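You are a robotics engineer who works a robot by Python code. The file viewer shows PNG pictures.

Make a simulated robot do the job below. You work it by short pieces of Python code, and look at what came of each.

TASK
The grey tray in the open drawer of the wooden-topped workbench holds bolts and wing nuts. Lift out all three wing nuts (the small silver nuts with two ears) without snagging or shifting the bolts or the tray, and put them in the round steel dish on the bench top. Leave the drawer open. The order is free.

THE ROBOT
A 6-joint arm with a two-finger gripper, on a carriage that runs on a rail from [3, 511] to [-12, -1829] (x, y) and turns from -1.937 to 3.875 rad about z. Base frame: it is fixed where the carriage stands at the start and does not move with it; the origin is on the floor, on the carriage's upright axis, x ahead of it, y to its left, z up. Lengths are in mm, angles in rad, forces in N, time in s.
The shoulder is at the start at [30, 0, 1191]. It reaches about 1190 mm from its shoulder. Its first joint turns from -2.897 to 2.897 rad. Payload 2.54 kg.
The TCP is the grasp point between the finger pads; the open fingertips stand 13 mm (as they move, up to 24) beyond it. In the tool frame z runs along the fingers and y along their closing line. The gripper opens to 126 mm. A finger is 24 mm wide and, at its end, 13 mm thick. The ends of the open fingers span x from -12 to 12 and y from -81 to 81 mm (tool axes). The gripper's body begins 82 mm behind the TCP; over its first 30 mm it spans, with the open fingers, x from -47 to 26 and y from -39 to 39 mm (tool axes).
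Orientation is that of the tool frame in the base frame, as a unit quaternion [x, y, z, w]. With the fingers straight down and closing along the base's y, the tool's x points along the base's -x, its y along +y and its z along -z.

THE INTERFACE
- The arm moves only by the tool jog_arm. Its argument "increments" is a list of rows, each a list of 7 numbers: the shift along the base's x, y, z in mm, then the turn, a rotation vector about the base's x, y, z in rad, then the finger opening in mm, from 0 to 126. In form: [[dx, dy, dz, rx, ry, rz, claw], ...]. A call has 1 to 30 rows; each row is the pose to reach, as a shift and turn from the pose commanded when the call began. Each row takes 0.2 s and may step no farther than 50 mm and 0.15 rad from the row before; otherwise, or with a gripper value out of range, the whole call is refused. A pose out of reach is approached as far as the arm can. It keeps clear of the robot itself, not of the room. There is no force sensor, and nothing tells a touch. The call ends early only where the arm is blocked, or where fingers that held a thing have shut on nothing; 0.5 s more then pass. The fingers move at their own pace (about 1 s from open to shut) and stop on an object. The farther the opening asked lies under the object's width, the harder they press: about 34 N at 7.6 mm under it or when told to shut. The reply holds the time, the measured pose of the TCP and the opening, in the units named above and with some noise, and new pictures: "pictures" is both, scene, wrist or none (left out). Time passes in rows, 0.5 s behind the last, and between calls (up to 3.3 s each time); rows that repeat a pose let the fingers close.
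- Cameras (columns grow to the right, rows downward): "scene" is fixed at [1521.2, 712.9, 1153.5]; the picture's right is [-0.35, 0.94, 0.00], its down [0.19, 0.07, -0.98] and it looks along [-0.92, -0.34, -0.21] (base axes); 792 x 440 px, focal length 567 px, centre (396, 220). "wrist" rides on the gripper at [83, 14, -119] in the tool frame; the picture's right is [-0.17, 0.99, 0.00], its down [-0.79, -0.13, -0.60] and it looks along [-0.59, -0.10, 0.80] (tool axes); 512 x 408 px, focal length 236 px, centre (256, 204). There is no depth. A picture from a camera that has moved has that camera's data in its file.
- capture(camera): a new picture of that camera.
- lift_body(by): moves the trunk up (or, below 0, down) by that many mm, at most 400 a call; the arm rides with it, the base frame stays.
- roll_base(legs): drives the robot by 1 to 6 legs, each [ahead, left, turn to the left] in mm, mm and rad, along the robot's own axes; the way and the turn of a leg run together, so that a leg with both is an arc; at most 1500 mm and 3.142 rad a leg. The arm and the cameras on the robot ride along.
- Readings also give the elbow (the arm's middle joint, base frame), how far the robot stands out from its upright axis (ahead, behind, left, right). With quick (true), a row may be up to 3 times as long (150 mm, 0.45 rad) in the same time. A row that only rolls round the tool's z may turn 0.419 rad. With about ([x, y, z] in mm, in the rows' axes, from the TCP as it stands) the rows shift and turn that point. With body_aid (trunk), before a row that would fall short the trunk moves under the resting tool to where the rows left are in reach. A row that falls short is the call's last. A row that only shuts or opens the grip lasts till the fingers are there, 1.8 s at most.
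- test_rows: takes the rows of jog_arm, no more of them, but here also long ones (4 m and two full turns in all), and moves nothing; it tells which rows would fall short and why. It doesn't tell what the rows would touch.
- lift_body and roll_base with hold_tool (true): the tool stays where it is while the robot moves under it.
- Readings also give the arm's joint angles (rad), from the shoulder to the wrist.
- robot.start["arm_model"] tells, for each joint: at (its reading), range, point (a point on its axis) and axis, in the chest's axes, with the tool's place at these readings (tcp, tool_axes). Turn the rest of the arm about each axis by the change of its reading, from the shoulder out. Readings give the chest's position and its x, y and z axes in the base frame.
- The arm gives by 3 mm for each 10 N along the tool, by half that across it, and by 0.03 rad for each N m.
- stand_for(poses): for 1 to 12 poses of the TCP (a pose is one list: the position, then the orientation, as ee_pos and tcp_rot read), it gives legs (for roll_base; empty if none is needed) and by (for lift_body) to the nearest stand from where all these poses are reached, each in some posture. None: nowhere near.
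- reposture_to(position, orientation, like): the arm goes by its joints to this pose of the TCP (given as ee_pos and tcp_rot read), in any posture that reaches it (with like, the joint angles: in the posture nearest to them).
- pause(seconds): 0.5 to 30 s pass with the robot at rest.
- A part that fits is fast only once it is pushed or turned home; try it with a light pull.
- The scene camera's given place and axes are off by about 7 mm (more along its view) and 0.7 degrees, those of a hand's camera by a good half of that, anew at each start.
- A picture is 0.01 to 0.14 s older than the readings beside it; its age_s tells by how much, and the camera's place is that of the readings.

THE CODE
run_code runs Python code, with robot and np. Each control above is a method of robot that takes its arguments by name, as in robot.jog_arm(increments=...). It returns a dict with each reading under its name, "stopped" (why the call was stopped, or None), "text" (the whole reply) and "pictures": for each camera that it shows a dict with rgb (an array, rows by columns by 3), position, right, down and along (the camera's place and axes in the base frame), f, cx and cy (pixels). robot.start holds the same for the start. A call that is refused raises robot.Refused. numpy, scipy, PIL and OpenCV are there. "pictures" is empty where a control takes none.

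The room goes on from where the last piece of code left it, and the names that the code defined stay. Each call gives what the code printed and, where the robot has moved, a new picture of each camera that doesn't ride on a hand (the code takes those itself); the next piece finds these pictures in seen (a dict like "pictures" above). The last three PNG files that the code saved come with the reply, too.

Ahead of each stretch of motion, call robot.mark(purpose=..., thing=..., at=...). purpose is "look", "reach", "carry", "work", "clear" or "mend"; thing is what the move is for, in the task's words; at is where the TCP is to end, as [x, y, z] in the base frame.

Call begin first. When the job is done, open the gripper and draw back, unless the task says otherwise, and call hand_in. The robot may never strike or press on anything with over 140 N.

Request:
begin()

```text
The code runs in /workdir/runs/start0.
t: 0.0
ee_pos: [439.6, -116.6, 1225.8]
tcp_rot: [0.0, 1.0, -0.001, 0.0]
finger_gap: 124.9
joint angles: [0.276, -0.106, 0.0, 2.005, 0.0, 1.571, -0.276]
elbow: [-18.9, 14.2, 1637.8]
trunk travel left (down, up): [-411.0, 79.0]
robot x, y, heading: [3.8, 1.2, -0.003]
stands out: [488.0, 238.0, 742.0, 2059.0]
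chest position: [0.2, -1.0, 1190.0]
chest axes: [[1.0, 0.0, 0.0], [0.0, 1.0, 0.0], [0.0, 0.0, 1.0]]
at 0 s; pictures: scene
```

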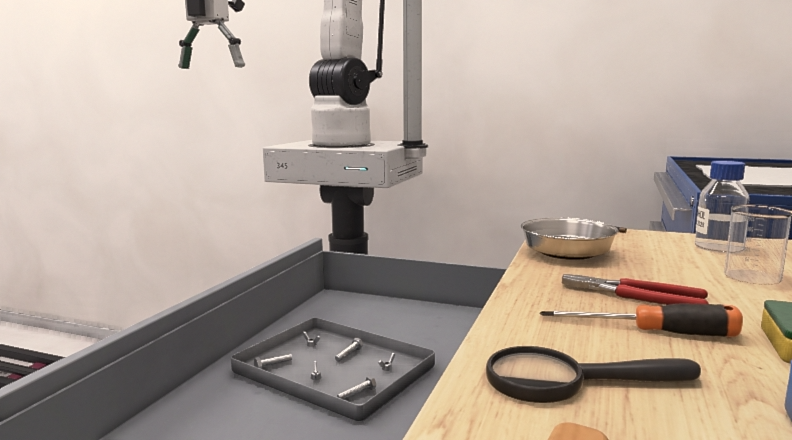

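```python
print(robot.start.keys())
for k,v in robot.start.items():
    if k!='pictures': print(k, v)
from PIL import Image
s=robot.capture(camera='scene')['pictures']['scene']
w=robot.capture(camera='wrist')['pictures']['wrist']
for p in (s,w): print({k:v for k,v in p.items() if k!='rgb'})
Image.fromarray(s['rgb']).resize((1584,880),Image.LANCZOS).save('s.png')
Image.fromarray(s['rgb'][300:440,220:450]).resize((1380,840),Image.LANCZOS).save('s_c.png')
Image.fromarray(w['rgb']).resize((1024,816),Image.LANCZOS).save('w.png')
```

```text
dict_keys(['stopped', 'text', 't', 'ee_pos', 'tcp_rot', 'finger_gap', 'joint angles', 'elbow', 'trunk travel left (down, up)', 'robot x, y, heading', 'stands out', 'chest position', 'chest axes', 'pictures', 'arm_model'])
stopped None
text t: 0.0
ee_pos: [439.6, -116.6, 1225.8]
tcp_rot: [0.0, 1.0, -0.001, 0.0]
finger_gap: 124.9
joint angles: [0.276, -0.106, 0.0, 2.005, 0.0, 1.571, -0.276]
elbow: [-18.9, 14.2, 1637.8]
trunk travel left (down, up): [-411.0, 79.0]
robot x, y, heading: [3.8, 1.2, -0.003]
stands out: [488.0, 238.0, 742.0, 2059.0]
chest position: [0.2, -1.0, 1190.0]
chest axes: [[1.0, 0.0, 0.0], [0.0, 1.0, 0.0], [0.0, 0.0, 1.0]]
t 0.0
ee_pos [439.6, -116.6, 1225.8]
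tcp_rot [0.0, 1.0, -0.001, 0.0]
finger_gap 124.9
joint angles [0.276, -0.106, 0.0, 2.005, 0.0, 1.571, -0.276]
elbow [-18.9, 14.2, 1637.8]
trunk travel left (down, up) [-411.0, 79.0]
robot x, y, heading [3.8, 1.2, -0.003]
stands out [488.0, 238.0, 742.0, 2059.0]
chest position [0.2, -1.0, 1190.0]
chest axes [[1.0, 0.0, 0.0], [0.0, 1.0, 0.0], [0.0, 0.0, 1.0]]
arm_model {'at': [0.27594, -0.10647, 0.0, 2.00451, -0.00017, 1.5708, -0.27594], 'range': [[-2.86234, 2.86234], [-0.90757, 1.46608], [0.0, 0.0], [0.48869, 2.9147], [-2.86234, 2.86234], [-2.00713, 2.00713], [-3.00197, 3.00197]], 'point': [[30.0, 0.0, -178.0], [30.0, 0.0, 0.0], [16.3, 3.9, 133.4], [-15.8, 13.0, 444.7], [344.6, -89.1, 271.2], [440.8, -116.4, 271.2], [440.8, -116.4, 206.2]], 'axis': [[0.0, 0.0, -1.0], [0.0, 0.0, 0.0], [0.0, 0.0, 0.0], [0.0, 0.0, 0.0], [0.9622, -0.2725, 0.0], [0.2725, 0.9622, -0.0001], [0.0, -0.0001, -1.0]], 'slides': [False, False, False, False, False, False, False], 'tcp': [440.9, -116.4, 35.4], 'tool_axes': [[-1.0, 0.0, 0.0], [0.0, 1.0, -0.0001], [0.0, -0.0001, -1.0]]}
{'position': array([1521.2,  712.9, 1153.5]), 'right': array([-0.3507,  0.9365,  0.    ]), 'down': array([ 0.1933,  0.0724, -0.9785]), 'along': array([-0.9163, -0.3432, -0.2064]), 'f': 567.4, 'cx': 396.0, 'cy': 220.0, 'age_s': 0.035}
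{'position': array([ 356.8, -103.5, 1344.1]), 'right': array([ 1.665e-01,  9.861e-01, -4.000e-04]), 'down': array([ 0.7915, -0.1334,  0.5964]), 'along': array([ 0.588 , -0.0996, -0.8027]), 'f': 235.6, 'cx': 256.0, 'cy': 204.0, 'age_s': 0.02}
at 0 s; pictures: s.png, s_c.png, w.png
```

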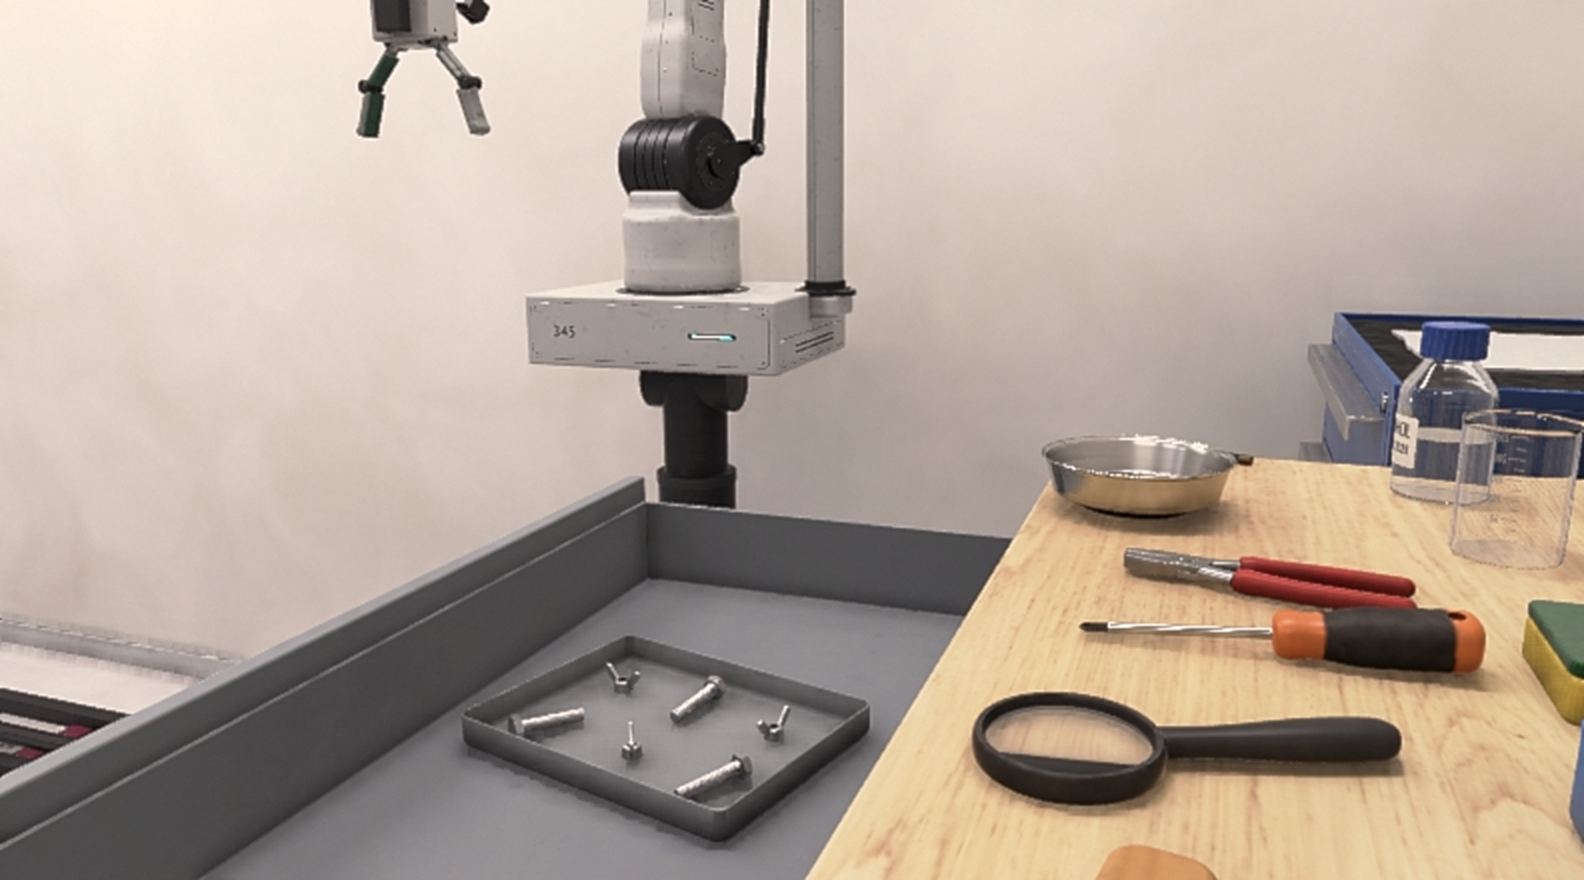

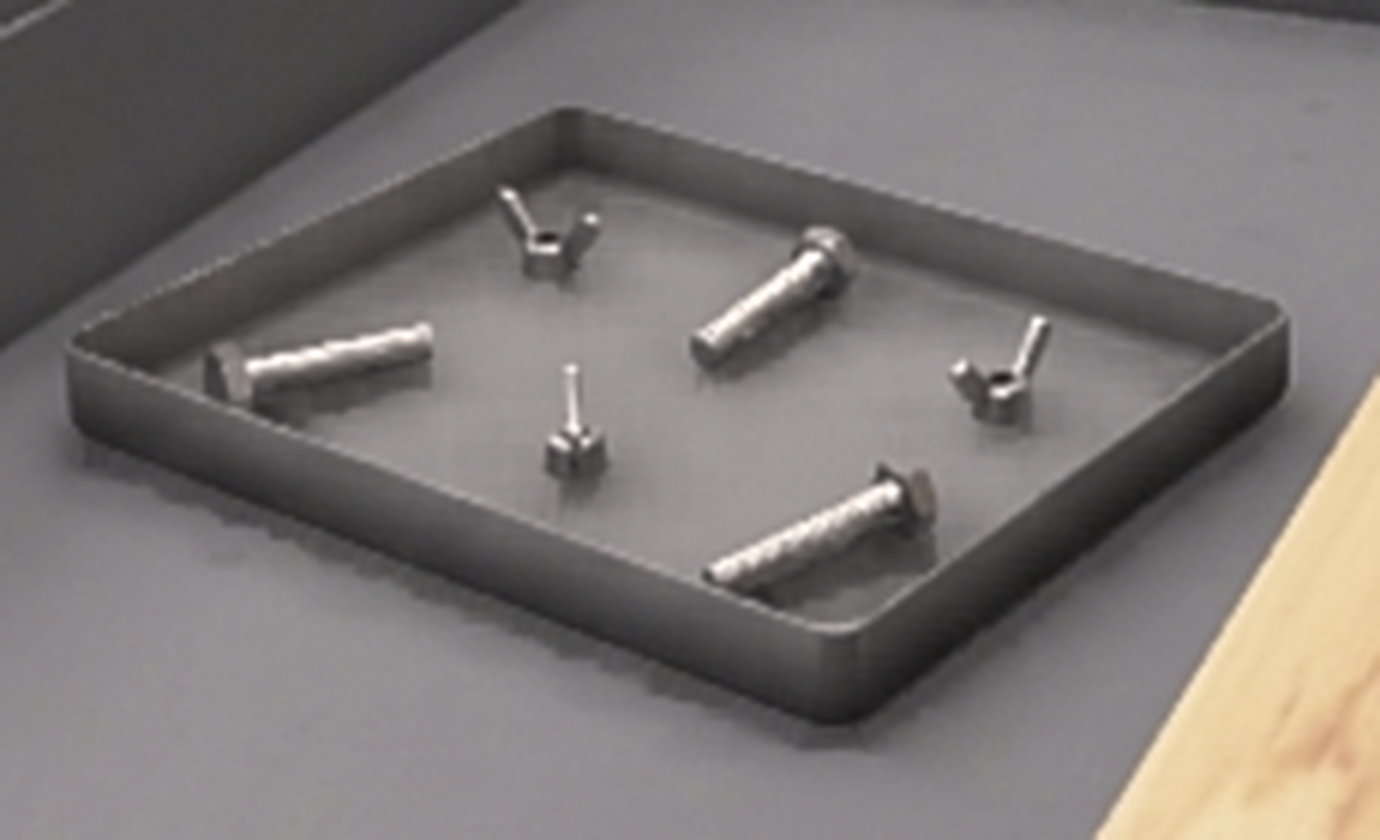

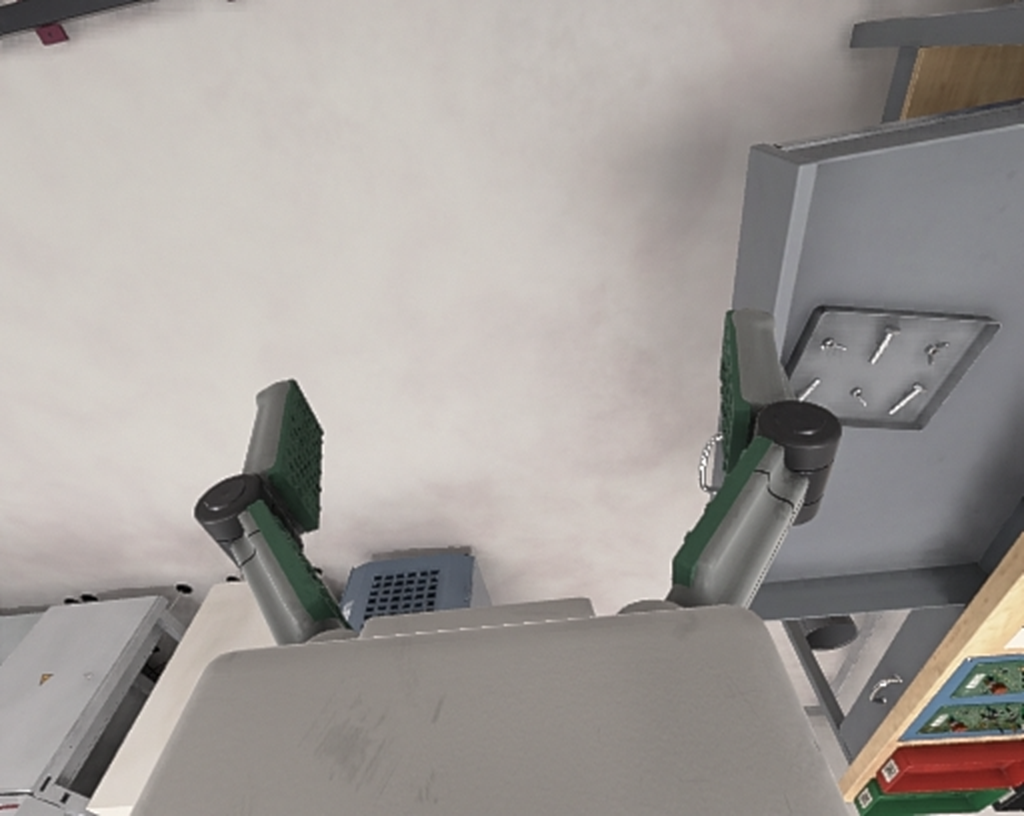

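```python
S0,W0=s,w
def ray(p,u,v):
    d=p['along']+p['right']*(u-p['cx'])/p['f']+p['down']*(v-p['cy'])/p['f']
    return np.array(p['position'],float), d/np.linalg.norm(d)
def tri(*obs):
    A=np.zeros((3,3));b=np.zeros(3);R=[]
    for p,u,v in obs:
        o,d=ray(p,u,v);M=np.eye(3)-np.outer(d,d);A+=M;b+=M@o;R.append((o,M))
    x=np.linalg.solve(A,b)
    return x,[round(float(np.linalg.norm(M@(x-o))),1) for o,M in R]
def onz(p,u,v,z):
    o,d=ray(p,u,v);return o+d*(z-o[2])/d[2]
def proj(p,x):
    q=np.array(x,float)-p['position'];z=q@p['along']
    return np.array([p['cx']+p['f']*(q@p['right'])/z,p['cy']+p['f']*(q@p['down'])/z])
def crop(p,u0,v0,u1,v1,k,name):
    Image.fromarray(p['rgb'][v0:v1,u0:u1]).resize(((u1-u0)*k,(v1-v0)*k),Image.BICUBIC).save(name)
np.set_printoptions(precision=2,suppress=True)
for n,a,b in [('A',(311.2,342.5),(414,172.5)),('B',(315.8,375.8),(428.5,197)),('C',(387,366.7),(466,176)),
  ('trayfar',(314.5,318),(410,153.5)),('trayright',(434,352),(499,161)),('traynear',(359,405),(461,214.5)),('drawer corner floor',(324,289),(408,83)),('front top',(321,239),(386,73))]:
    print(n,*tri((S0,*a),(W0,*b)))
crop(W0,380,130,512,230,9,'w.png')
crop(S0,500,190,660,280,8,'s.png')
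```

```text
A [749.17 276.4  762.31] [2.2, 2.2]
B [845.97 338.49 760.86] [3.3, 3.3]
C [785.22 424.46 761.77] [1.7, 1.7]
trayfar [679.97 245.17 775.1 ] [2.1, 2.1]
trayright [740.66 483.37 775.24] [0.5, 0.5]
traynear [920.17 442.24 775.93] [4.6, 4.6]
drawer corner floor [512.59 191.58 774.73] [16.3, 16.3]
front top [455.9  129.29 854.54] [9.6, 9.6]
at 0 s; pictures: w.png, s.png
```

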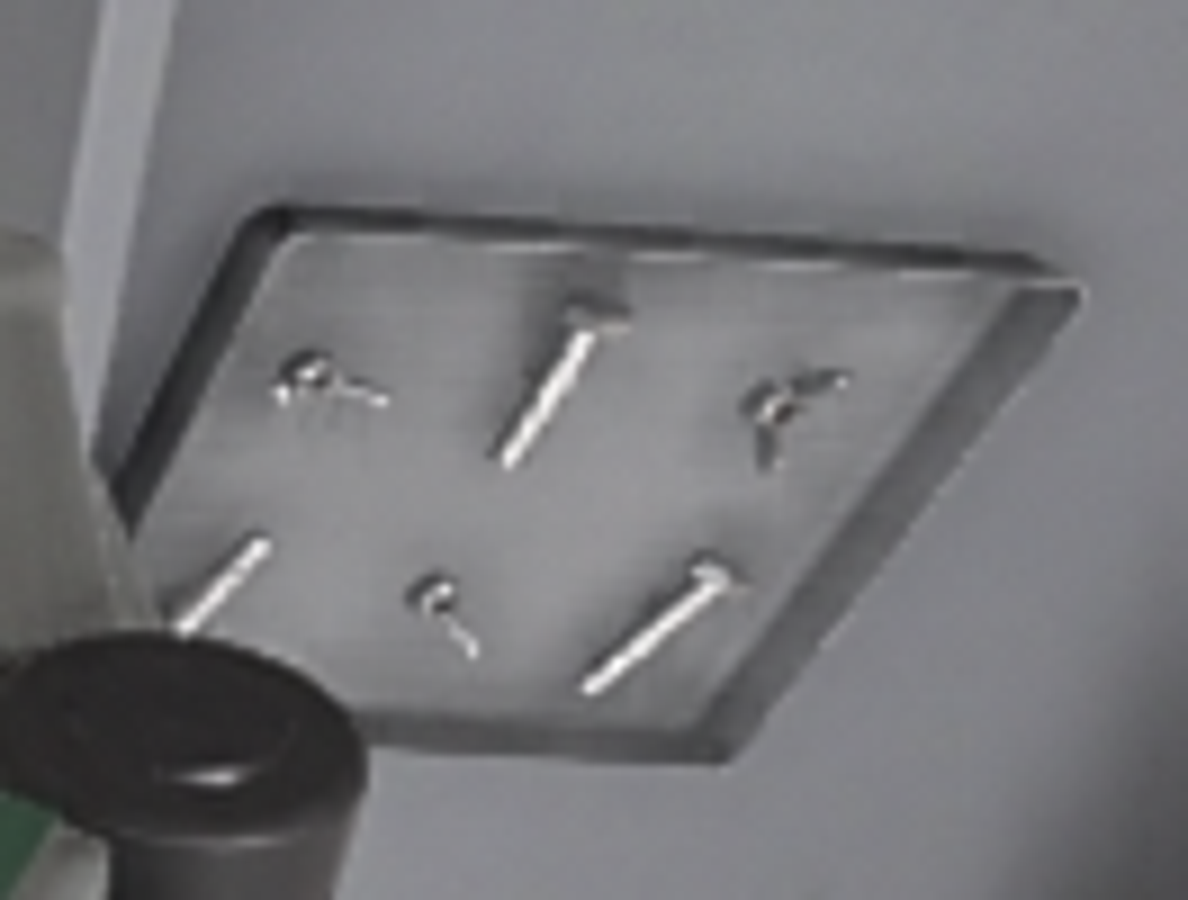

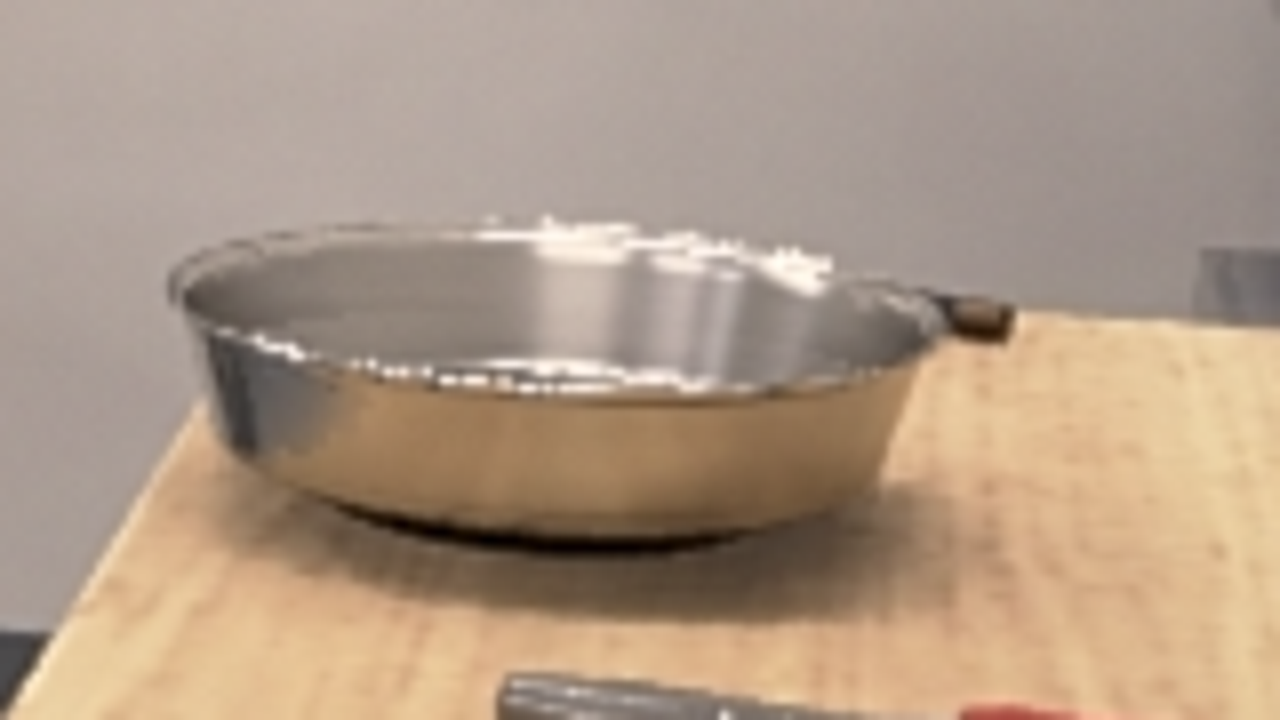

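```python
crop(W0,392,240,512,408,6,'w.png')
for z in (880,900,920,940,960):
    a=onz(S0,524,242,z);b=onz(S0,403,439,z)
    print(z,a,b,[proj(W0,a+(b-a)*t) for t in (1,1.5,2)], 'dish',onz(S0,569.5,229,z+35))
# ears
for n,e1,e2 in [('A',(506,192),(590,220)),('B',(571,370),(577,435)),('C',(1038,322),(960,368))]:
  for z in (772,776,780):
    a=onz(S0,e1[0]/6+220,e1[1]/6+300,z);b=onz(S0,e2[0]/6+220,e2[1]/6+300,z)
    print(n,z,(a+b)/2,np.linalg.norm(a-b),np.degrees(np.arctan2(*(b-a)[[1,0]])))
for n,e1,e2 in [('b1',(225,375),(430,342)),('b2',(828,258),(706,347)),('b3',(912,497),(712,575))]:
    print(n,[onz(S0,e[0]/6+220,e[1]/6+300,762) for e in (e1,e2)])
print([onz(S0,e[0]/6+220,e[1]/6+300,777) for e in ((568,105),(1290,315),(835,633),(68,345))])
print('front',[onz(S0,*e,854) for e in ((321,239),(0,395))])
```

```text
880 [415.38 568.36 880.  ] [1125.04  570.69  880.  ] [array([502.74, 279.1 ]), array([464.15, 331.37]), array([439.27, 365.07])] dish [424.49 653.05 915.  ]
900 [496.24 578.93 900.  ] [1154.01  581.09  900.  ] [array([507.45, 289.52]), array([470.15, 336.63]), array([445.46, 367.81])] dish [516.46 658.07 935.  ]
920 [577.11 589.5  920.  ] [1182.98  591.49  920.  ] [array([512.16, 299.94]), array([476.34, 342.06]), array([451.98, 370.7 ])] dish [608.43 663.09 955.  ]
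940 [657.97 600.07 940.  ] [1211.95  601.89  940.  ] [array([516.87, 310.37]), array([482.74, 347.67]), array([458.88, 373.76])] dish [700.39 668.11 975.  ]
960 [738.84 610.64 960.  ] [1240.92  612.29  960.  ] [array([521.58, 320.8 ]), array([489.36, 353.48]), array([466.17, 376.99])] dish [792.36 673.13 995.  ]
A 772 [741.26 270.   772.  ] 32.474885339387406 74.13782813849336
A 776 [749.44 274.65 776.  ] 32.134388507519624 74.13782813849362
A 780 [757.61 279.29 780.  ] 31.793891675651906 74.13782813849349
B 772 [843.77 333.73 772.  ] 34.9908314051724 30.79277869230154
B 776 [850.88 337.7  776.  ] 34.62395506016411 30.792778692301532
B 780 [857.98 341.68 780.  ] 34.257078715155686 30.792778692301532
C 772 [778.15 419.36 772.  ] 32.53911626666769 -15.808388080249939
C 776 [785.94 422.44 776.  ] 32.197945978157456 -15.808388080250019
C 780 [793.73 425.52 780.  ] 31.85677568964709 -15.808388080249959
b1 [array([843.96, 233.54, 762.  ]), array([809.11, 272.53, 762.  ])]
b2 [array([725.22, 347.87, 762.  ]), array([786.6 , 340.98, 762.  ])]
b3 [array([841.4 , 421.99, 762.  ]), array([890.53, 393.79, 762.  ])]
[array([684.03, 245.47, 777.  ]), array([746.16, 486.15, 777.  ]), array([927.2 , 440.83, 777.  ]), array([869.53, 205.74, 777.  ])]
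front [array([439.9 , 131.14, 854.  ]), array([1160.57,  138.6 ,  854.  ])]
at 0 s; pictures: w.png
```

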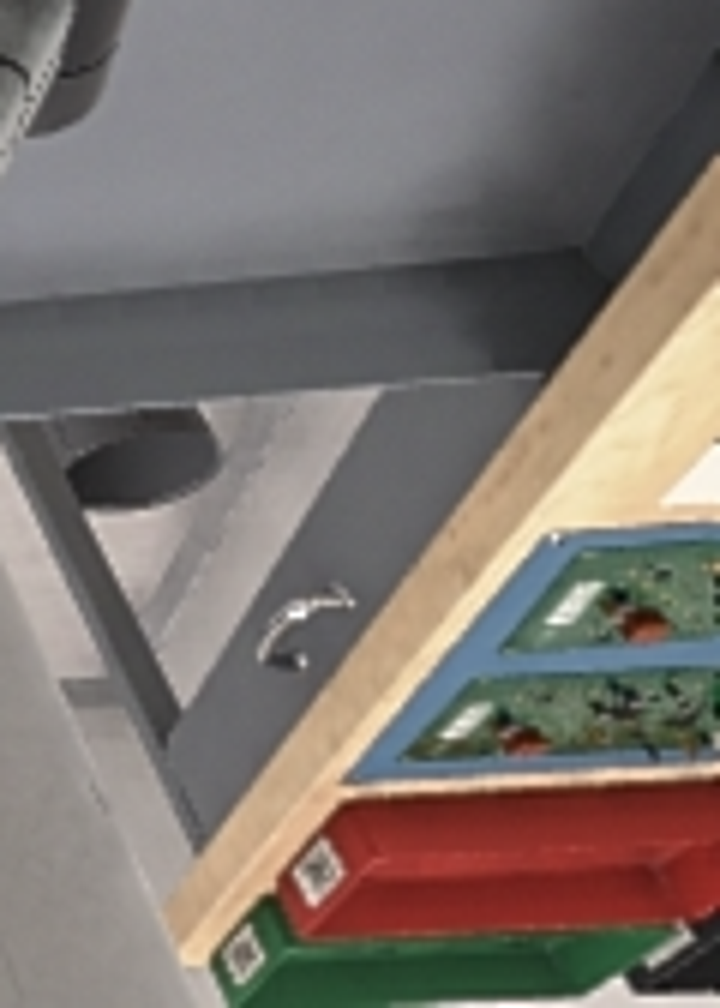

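```python
from scipy.spatial.transform import Rotation as Rot
r=robot.capture(camera='wrist');print(r['text'])
P0=np.array([440.0,-116.6,1225.7])
def row(p,yaw,g): return [*(np.array(p)-P0),0,0,np.radians(yaw),g]
rows=[row((749,275,900),74,34),row((749,275,778),74,34),row((749,275,980),74,34),row((530,659,1000),74,34),row((530,659,930),74,34),row((848,338,960),31,34),row((848,338,778),31,34),row((848,338,980),31,34),row((786,423,980),-16,34),row((786,423,778),-16,34)]
print(robot.test_rows(increments=[[float(x) for x in q] for q in rows])['text'])
print([onz(S0,*e,903) for e in ((630,229.5),(690,232),(720,248),(755,280))])
```

```text
taken
every row is in reach
[array([331.91, 762.63, 903.  ]), array([314.53, 871.28, 903.  ]), array([432.38, 904.83, 903.  ]), array([617.61, 920.65, 903.  ])]
at 0 s; pictures: scene
```

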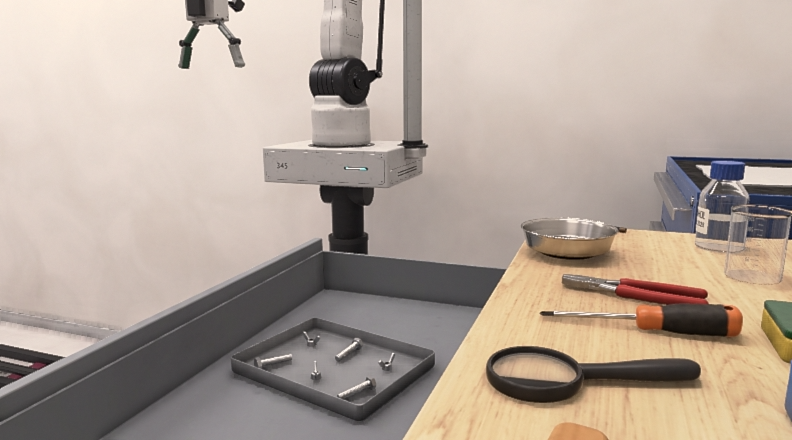

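```python
from math import comb
cmd={'p':P0.copy(),'yaw':0.0,'g':125.0}
def bez(ctrl,N=400):
    c=np.array(ctrl,float);n=len(c)-1;t=np.linspace(0,1,N)[:,None]
    return sum(comb(n,i)*t**i*(1-t)**(n-i)*c[i] for i in range(n+1))
def plan(pts,yaw=None,g=None,step=38,yr=(0,1),gr=(0,1),nmin=3):
    yaw=cmd['yaw'] if yaw is None else yaw; g=cmd['g'] if g is None else g
    L=np.r_[0,np.cumsum(np.linalg.norm(np.diff(pts,axis=0),axis=1))]
    for n in range(nmin,31):
        t=np.arange(0,n+1)/n; sN=0.25*t+0.75*(0.5-0.5*np.cos(np.pi*t))
        P=np.stack([np.interp(sN*L[-1],L,pts[:,k]) for k in range(3)],1)
        f=lambda r:np.clip((sN-r[0])/(r[1]-r[0]),0,1)
        Y=np.radians(yaw-cmd['yaw'])*f(yr);G=cmd['g']+(g-cmd['g'])*f(gr)
        if np.linalg.norm(np.diff(P,axis=0),axis=1).max()<=step and np.abs(np.diff(Y)).max()<0.14: break
    return [[*map(float,P[i]-cmd['p']),0.0,0.0,float(Y[i]),float(G[i])] for i in range(1,n+1)]
def run(rows):
    r=robot.jog_arm(increments=rows,pictures='both')
    cmd['p']=cmd['p']+np.array(rows[-1][:3]);cmd['yaw']+=np.degrees(rows[-1][5]);cmd['g']=rows[-1][6]
    print(len(rows),'rows; cmd',cmd,'stopped',r['stopped']);print(r['text'])
    return r
robot.mark(purpose='reach',thing='first wing nut',at=[749,275,780])
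r1=run(plan(bez([cmd['p'],(735,255,1090),(749,275,880)]),yaw=74,g=34,step=45,yr=(0,0.9),gr=(0.1,0.8)))
W1=r1['pictures']['wrist'];S1=r1['pictures']['scene']
crop(W1,0,0,512,408,3,'w.png')
```

```text
21 rows; cmd {'p': array([749., 275., 880.]), 'yaw': np.float64(74.0), 'g': 34.0} stopped None
t: 4.8
ee_pos: [750.3, 274.2, 879.5]
tcp_rot: [-0.602, 0.799, -0.002, 0.001]
finger_gap: 33.0
joint angles: [-0.365, 1.044, 0.0, 2.384, -0.002, 1.569, -0.925]
elbow: [392.4, 137.7, 1416.7]
joints allow a turn about the tool's z of: [3.84, -2.094]
trunk travel left (down, up): [-411.0, 79.0]
robot x, y, heading: [3.8, 1.2, -0.003]
stands out: [798.0, 238.0, 742.0, 2059.0]
chest position: [0.1, -1.0, 1190.0]
chest axes: [[1.0, 0.0, 0.0001], [0.0, 1.0, 0.0], [-0.0001, 0.0, 1.0]]
at 5 s; pictures: scene, w.png
```

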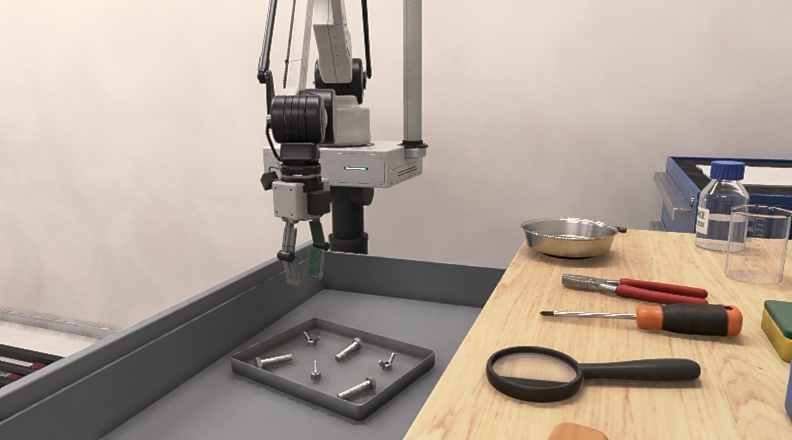

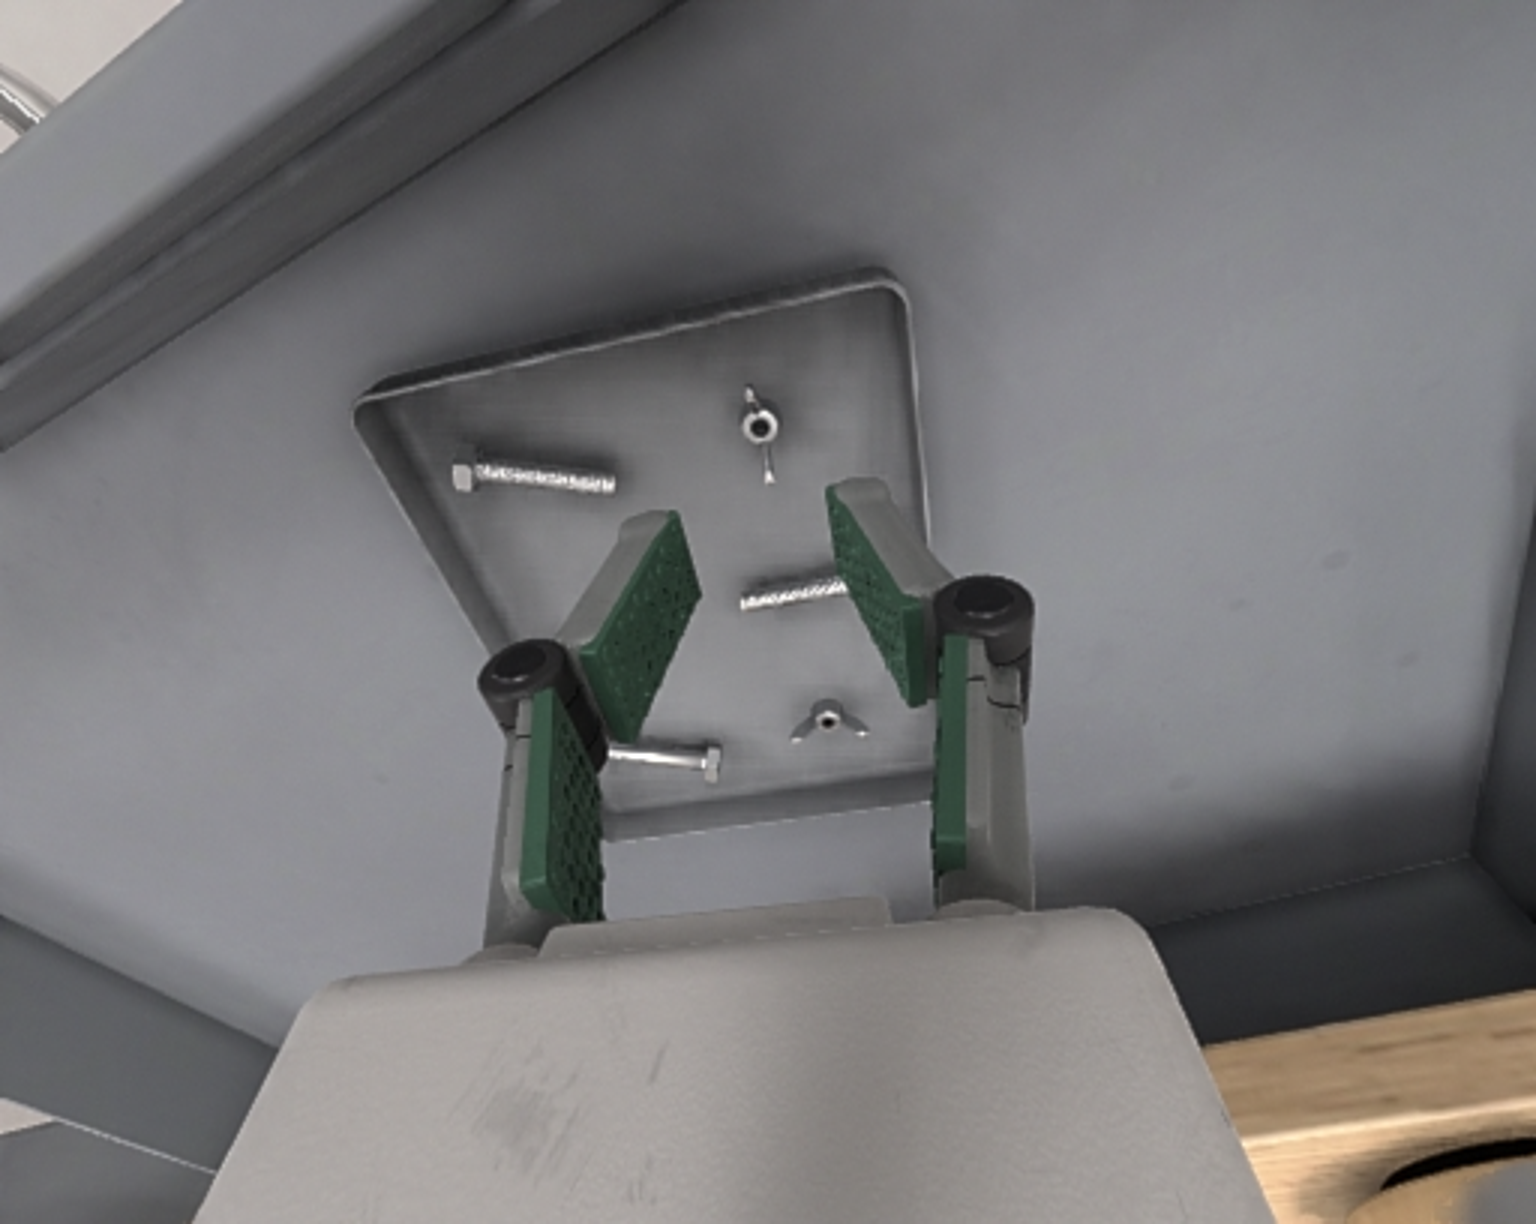

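```python
def avg(cam,n=6):
    ps=[robot.capture(camera=cam)['pictures'][cam] for _ in range(n)]
    q=dict(ps[-1]);q['rgb']=np.mean([p['rgb'] for p in ps],0).astype(np.uint8)
    for k in ('position','right','down','along'): q[k]=np.mean([p[k] for p in ps],0)
    if cam=='wrist': print(np.array([p['position'] for p in ps]))
    return q
W1=avg('wrist');S1=avg('scene')
crop(W1,190,110,320,260,8,'w.png')
crop(S1,265,230,345,360,10,'s.png')
crop(S0,165,10,265,80,12,'s_c.png')
```

```text
[[713.6 198.9 998.4]
 [713.6 198.9 998.4]
 [713.6 198.9 998.4]
 [713.6 198.9 998.4]
 [713.6 198.9 998.4]
 [713.6 198.9 998.4]]
at 5 s; pictures: w.png, s.png, s_c.png
```

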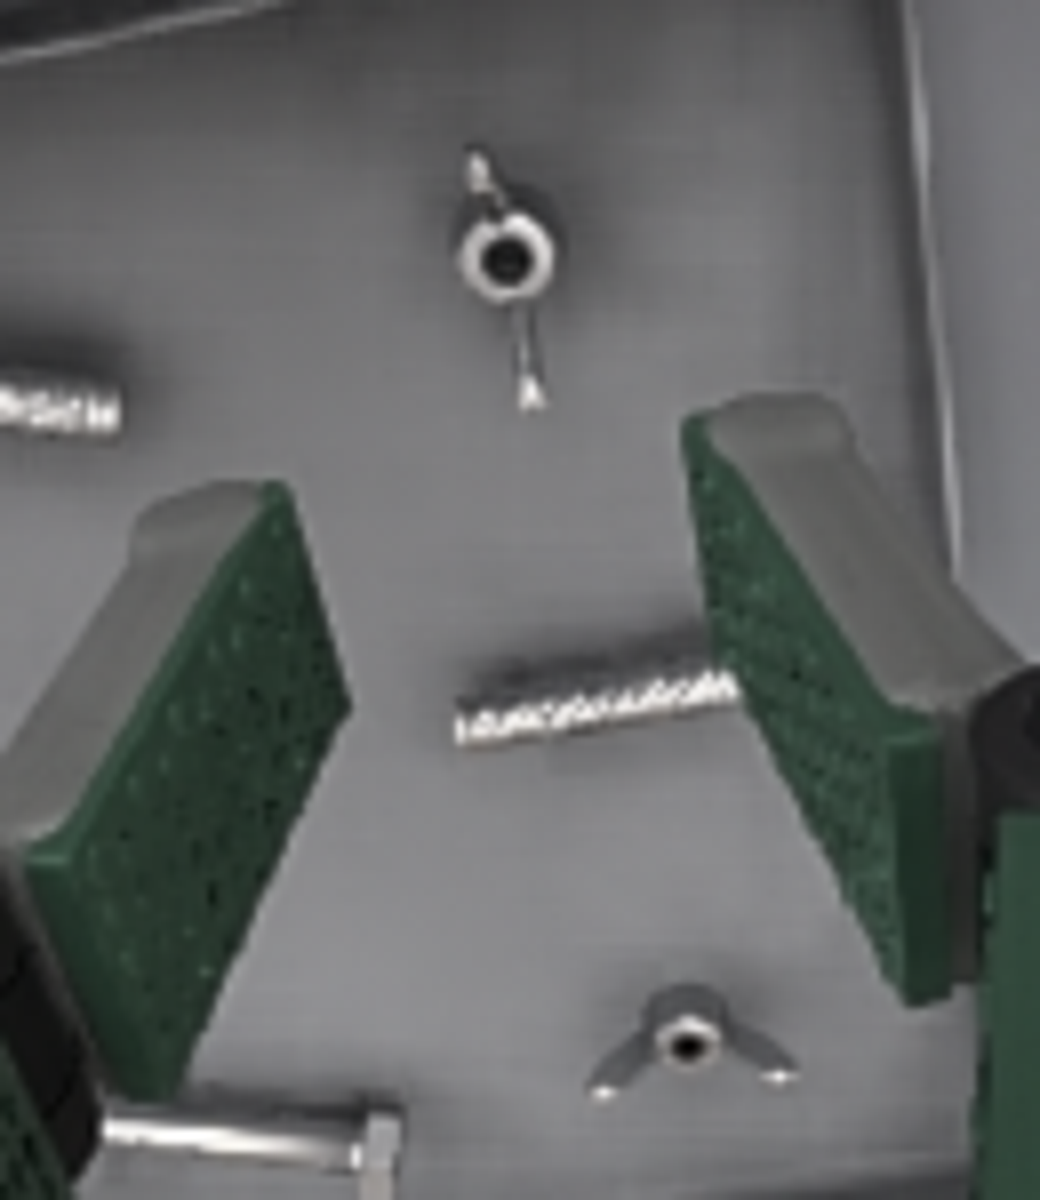

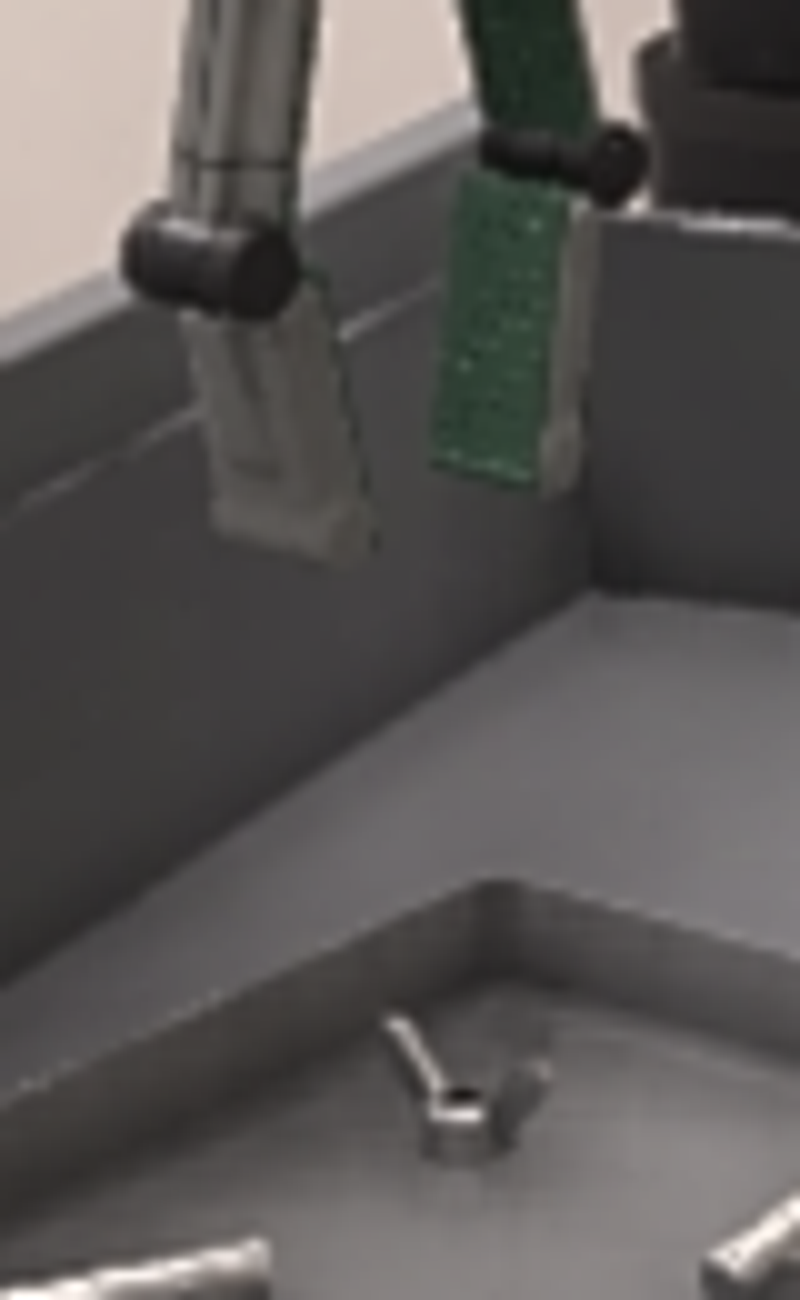

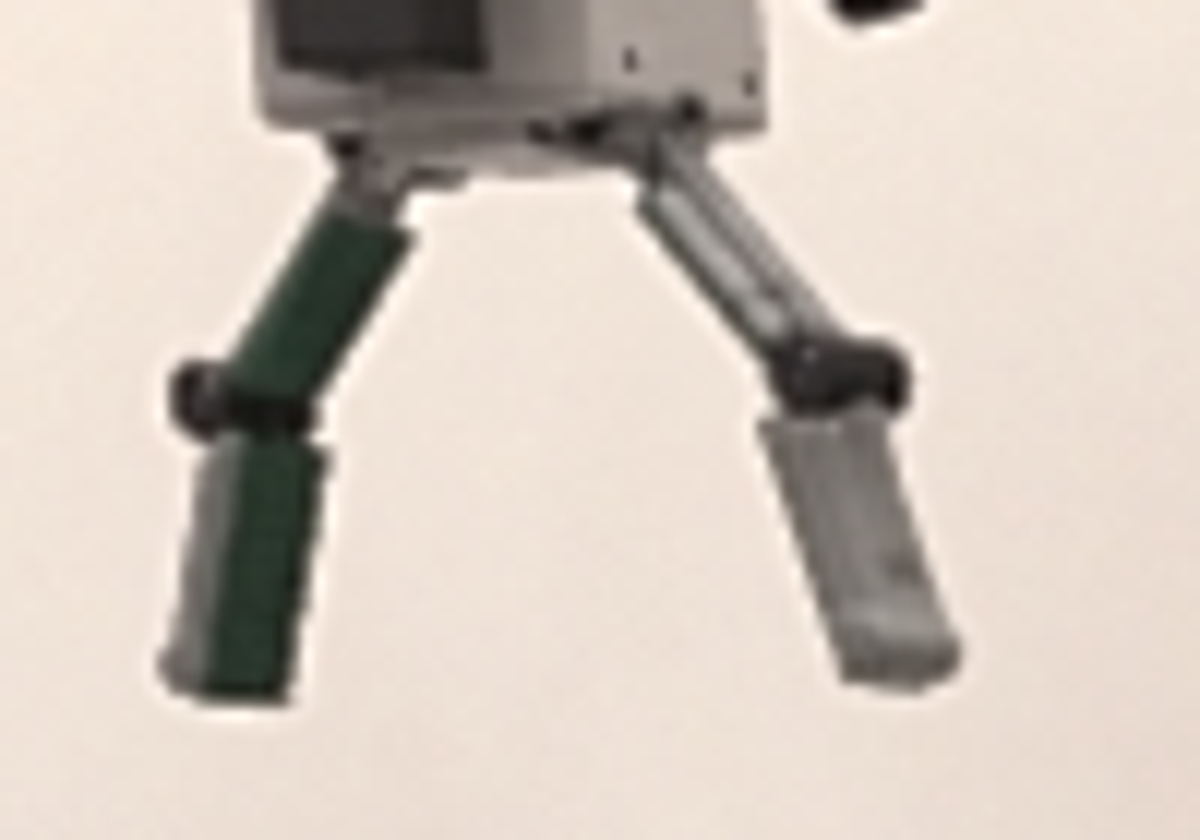

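```python
from scipy.optimize import least_squares
def toolpose(r): return np.array(r['ee_pos'],float),Rot.from_quat(r['tcp_rot']).as_matrix()
T={'0':toolpose(robot.start),'1':toolpose(r1)}
for k,W in (('0',W0),('1',W1)):
    p,R=T[k];print(R.T@(W['position']-p),R.T@W['along'])
def corr(p,e):
    M=np.stack([p['right'],p['down'],p['along']],1)
    M2=M@Rot.from_rotvec(e[3:6]).as_matrix()
    q=dict(p);q['position']=p['position']+M@e[:3];q['right'],q['down'],q['along']=M2.T
    return q
views={'W0':W0,'W1':W1,'S':S0}
sc=lambda a,b:(a/6+220,b/6+300)
w0=lambda a,b:(a/9+380,b/9+130)
obs=[('A','W1',(253.5,142.5),.4),('A','S',(311.2,339.6),.4),('A','W0',w0(312,376),.7),
('Ae1','W1',(249.5,130),.7),('Ae1','S',(304.7,332.2),.7),('Ae2','W1',(256.5,159.4),.7),('Ae2','S',(319.1,336.8),.7),('Ae2','W0',w0(383,401),.8),
('C','W1',(276,240.6),.4),('C','S',sc(1001,380),.4),('C','W0',w0(778,408),1),
('Ce1','W1',(265.25,246.5),.7),('Ce1','S',sc(960,368),.7),('Ce1','W0',w0(770,465),1),('Ce2','W1',(287.6,244.5),.7),('Ce2','S',sc(1038,322),.7),('Ce2','W0',w0(843,381),1),
('B','S',sc(575,432),.6),('B','W0',w0(440,600),.7),
('b1t','W1',(205,161.2),.8),('b1t','S',sc(430,340),.8),('b1t','W0',w0(265,542),1),
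('b2t','W1',(247.2,200.3),.8),('b2t','S',sc(706,349),.6),('b2t','W0',w0(503,464),1),
('t1','W1',(901/3,287/3),1.5),('t1','S',sc(568,106),1.5),('t2','W1',(356/3,406/3),1.5),('t2','S',sc(70,345),1.5),
('t3','S',sc(835,633),1.5),('t3','W0',w0(728,762),1.5),('t4','S',sc(1288,315),1.5),('t4','W0',w0(1085,287),1.5)]
# finger corners: (state, pose, sx, sy, view, px)
fobs=[('n','1',1,-1,'W1',(225.6,170.2)),('n','1',-1,-1,'W1',(234,198.1)),('n','1',1,1,'W1',(275.2,162.3)),
('n','1',1,1,'S',(307.8,276.8)),('n','1',-1,1,'S',(318.5,279.2)),('n','1',-1,-1,'S',(302.8,285.2)),
('o','0',-1,-1,'S',(165+205/12,10+702/12)),('o','0',1,-1,'S',(165+290/12,10+703/12)),('o','0',-1,1,'S',(165+843/12,10+683/12)),
('o','0',1,-1,'W0',(147,189.5)),('o','0',-1,-1,'W0',(161.5,215)),('o','0',1,1,'W0',(363.5,155.5))]
def BA(verbose=True):
    names=sorted({o[0] for o in obs})
    X0=[tri(*[(views[o[1]],*o[2]) for o in obs if o[0]==n])[0] for n in names]
    x0=np.r_[np.zeros(12),11,16.5,22,68,13,np.ravel(X0)]
    def cams(x): return {k:corr(v,x[6:12] if k=='S' else x[:6]) for k,v in views.items()}
    def f(x):
        C=cams(x);X=dict(zip(names,x[17:].reshape(-1,3)));res=[]
        for n,v,px,sg in obs: res+=list((proj(C[v],X[n])-px)/sg)
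        for st,k,sx,sy,v,px in fobs:
            h,z=(x[13],x[14]) if st=='n' else (x[15],x[16]);p,R=T[k]
            res+=list((proj(C[v],p+R@[sx*x[12],sy*h,z])-px)/0.8)
        res+=list(x[:3]/2.5)+list(x[3:6]/0.005)+list(x[6:9]/[5,5,9])+list(x[9:12]/0.009)+[(x[16]-13)/1,(x[12]-11.5)/1]
        return np.array(res)
    s=least_squares(f,x0,x_scale='jac');x=s.x;sd=np.sqrt(np.diag(np.linalg.inv(s.jac.T@s.jac)))
    print('cost',s.cost,len(s.fun)-len(x));print('wrist',x[:3],np.degrees(x[3:6]),'scene',x[6:9],np.degrees(x[9:12]),'finger',x[12:17],sd[12:17])
    X=dict(zip(names,x[17:].reshape(-1,3)))
    for n,q in zip(names,sd[17:].reshape(-1,3)): print(n,X[n],q)
    if verbose: print(s.fun)
    return x,X
xb,X=BA()
```

```text
[  82.8    12.86 -118.33] [-0.59 -0.1   0.8 ]
[  82.6    13.99 -118.9 ] [-0.59 -0.1   0.8 ]
cost 12.761067998859057 48
wrist [ 2.67 -1.09 -1.53] [-0.27 -0.24  0.39] scene [ 0.78  2.07 -1.1 ] [-0.5   0.39  0.36] finger [11.49 16.69 20.79 70.11 13.01] [0.28 0.35 1.24 0.72 0.94]
A [756.29 284.65 760.66] [0.52 0.61 1.77]
Ae1 [752.16 268.83 769.39] [0.74 0.79 1.99]
Ae2 [760.04 300.27 769.35] [0.78 0.87 1.91]
B [852.22 343.66 759.99] [2.12 1.47 2.06]
C [792.8  431.04 760.2 ] [0.76 1.15 1.69]
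Ce1 [807.72 426.17 769.61] [1.1  1.33 1.78]
Ce2 [777.92 435.78 770.  ] [1.02 1.37 1.81]
b1t [816.07 282.02 757.46] [1.09 0.96 1.95]
b2t [797.98 351.64 757.78] [1.04 1.05 1.82]
t1 [696.97 259.63 772.84] [1.34 1.37 3.19]
t2 [872.16 215.39 770.56] [1.96 1.44 2.44]
t3 [933.86 448.91 772.73] [4.29 2.59 3.23]
t4 [754.96 494.7  771.09] [4.02 2.59 2.98]
[-0.34 -0.54  0.76  0.    0.98  1.08  0.53  0.3  -1.    0.21  0.19  0.17
 -0.49  0.12  0.1  -0.22 -0.04 -0.13  0.08 -0.04  0.21  0.34  0.09 -0.06
  0.12 -0.02 -0.23  0.42 -0.01  0.01  0.37 -0.17 -0.74  0.26  0.21 -0.05
 -0.38  0.24 -0.04  0.19 -0.18 -0.05 -0.13 -0.7   0.32  0.42 -0.52  0.15
  0.04 -0.61 -0.04 -0.03  0.09 -0.03 -0.37 -0.12  0.66  0.16  0.4  -0.12
 -0.76  0.4   0.23 -0.13 -0.31  0.08 -0.6   0.2  -1.19 -0.39 -1.    0.23
 -0.37  0.21 -1.08  0.41  0.16 -0.37  0.45 -0.39  0.27  0.04 -0.02  0.1
  0.99 -0.31  0.52  0.48  1.31 -0.37  1.07 -0.43 -0.61 -0.94 -0.83  1.37
  0.16  0.41 -0.12 -0.97  0.75  0.7   0.01 -0.01]
at 5 s; pictures: none, as the robot has not moved
```

```python
cmd['p']=cmd['p']+[1.1,-0.8,-0.4]
robot.mark(purpose='reach',thing='first wing nut',at=[756,285,776])
r2=run(plan(bez([cmd['p'],(756,284,845),(756.3,284.6,803)]),yaw=75.8,step=22))
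W2=avg('wrist',4);S2=avg('scene',4)
crop(W2,190,110,320,260,8,'w.png')
crop(S2,265,280,345,390,10,'s.png')
crop(W2,0,0,512,408,3,'w2.png')
```

```text
5 rows; cmd {'p': array([756.3, 284.6, 803. ]), 'yaw': np.float64(75.8), 'g': 34.0} stopped None
t: 6.4
ee_pos: [754.6, 285.6, 802.7]
tcp_rot: [-0.614, 0.789, 0.0, 0.0]
finger_gap: 33.0
joint angles: [-0.375, 1.192, 0.0, 2.447, -0.002, 1.569, -0.946]
elbow: [417.2, 151.0, 1355.2]
joints allow a turn about the tool's z of: [3.84, -1.92]
trunk travel left (down, up): [-411.0, 79.0]
robot x, y, heading: [3.8, 1.2, -0.003]
stands out: [804.0, 238.0, 742.0, 2059.0]
chest position: [0.2, -1.0, 1190.0]
chest axes: [[1.0, 0.0, 0.0], [0.0, 1.0, 0.0], [0.0, 0.0, 1.0]]
[[720.3 207.6 921.3]
 [720.3 207.6 921.3]
 [720.3 207.6 921.3]
 [720.3 207.6 921.3]]
at 6 s; pictures: scene, w.png, s.png, w2.png
```

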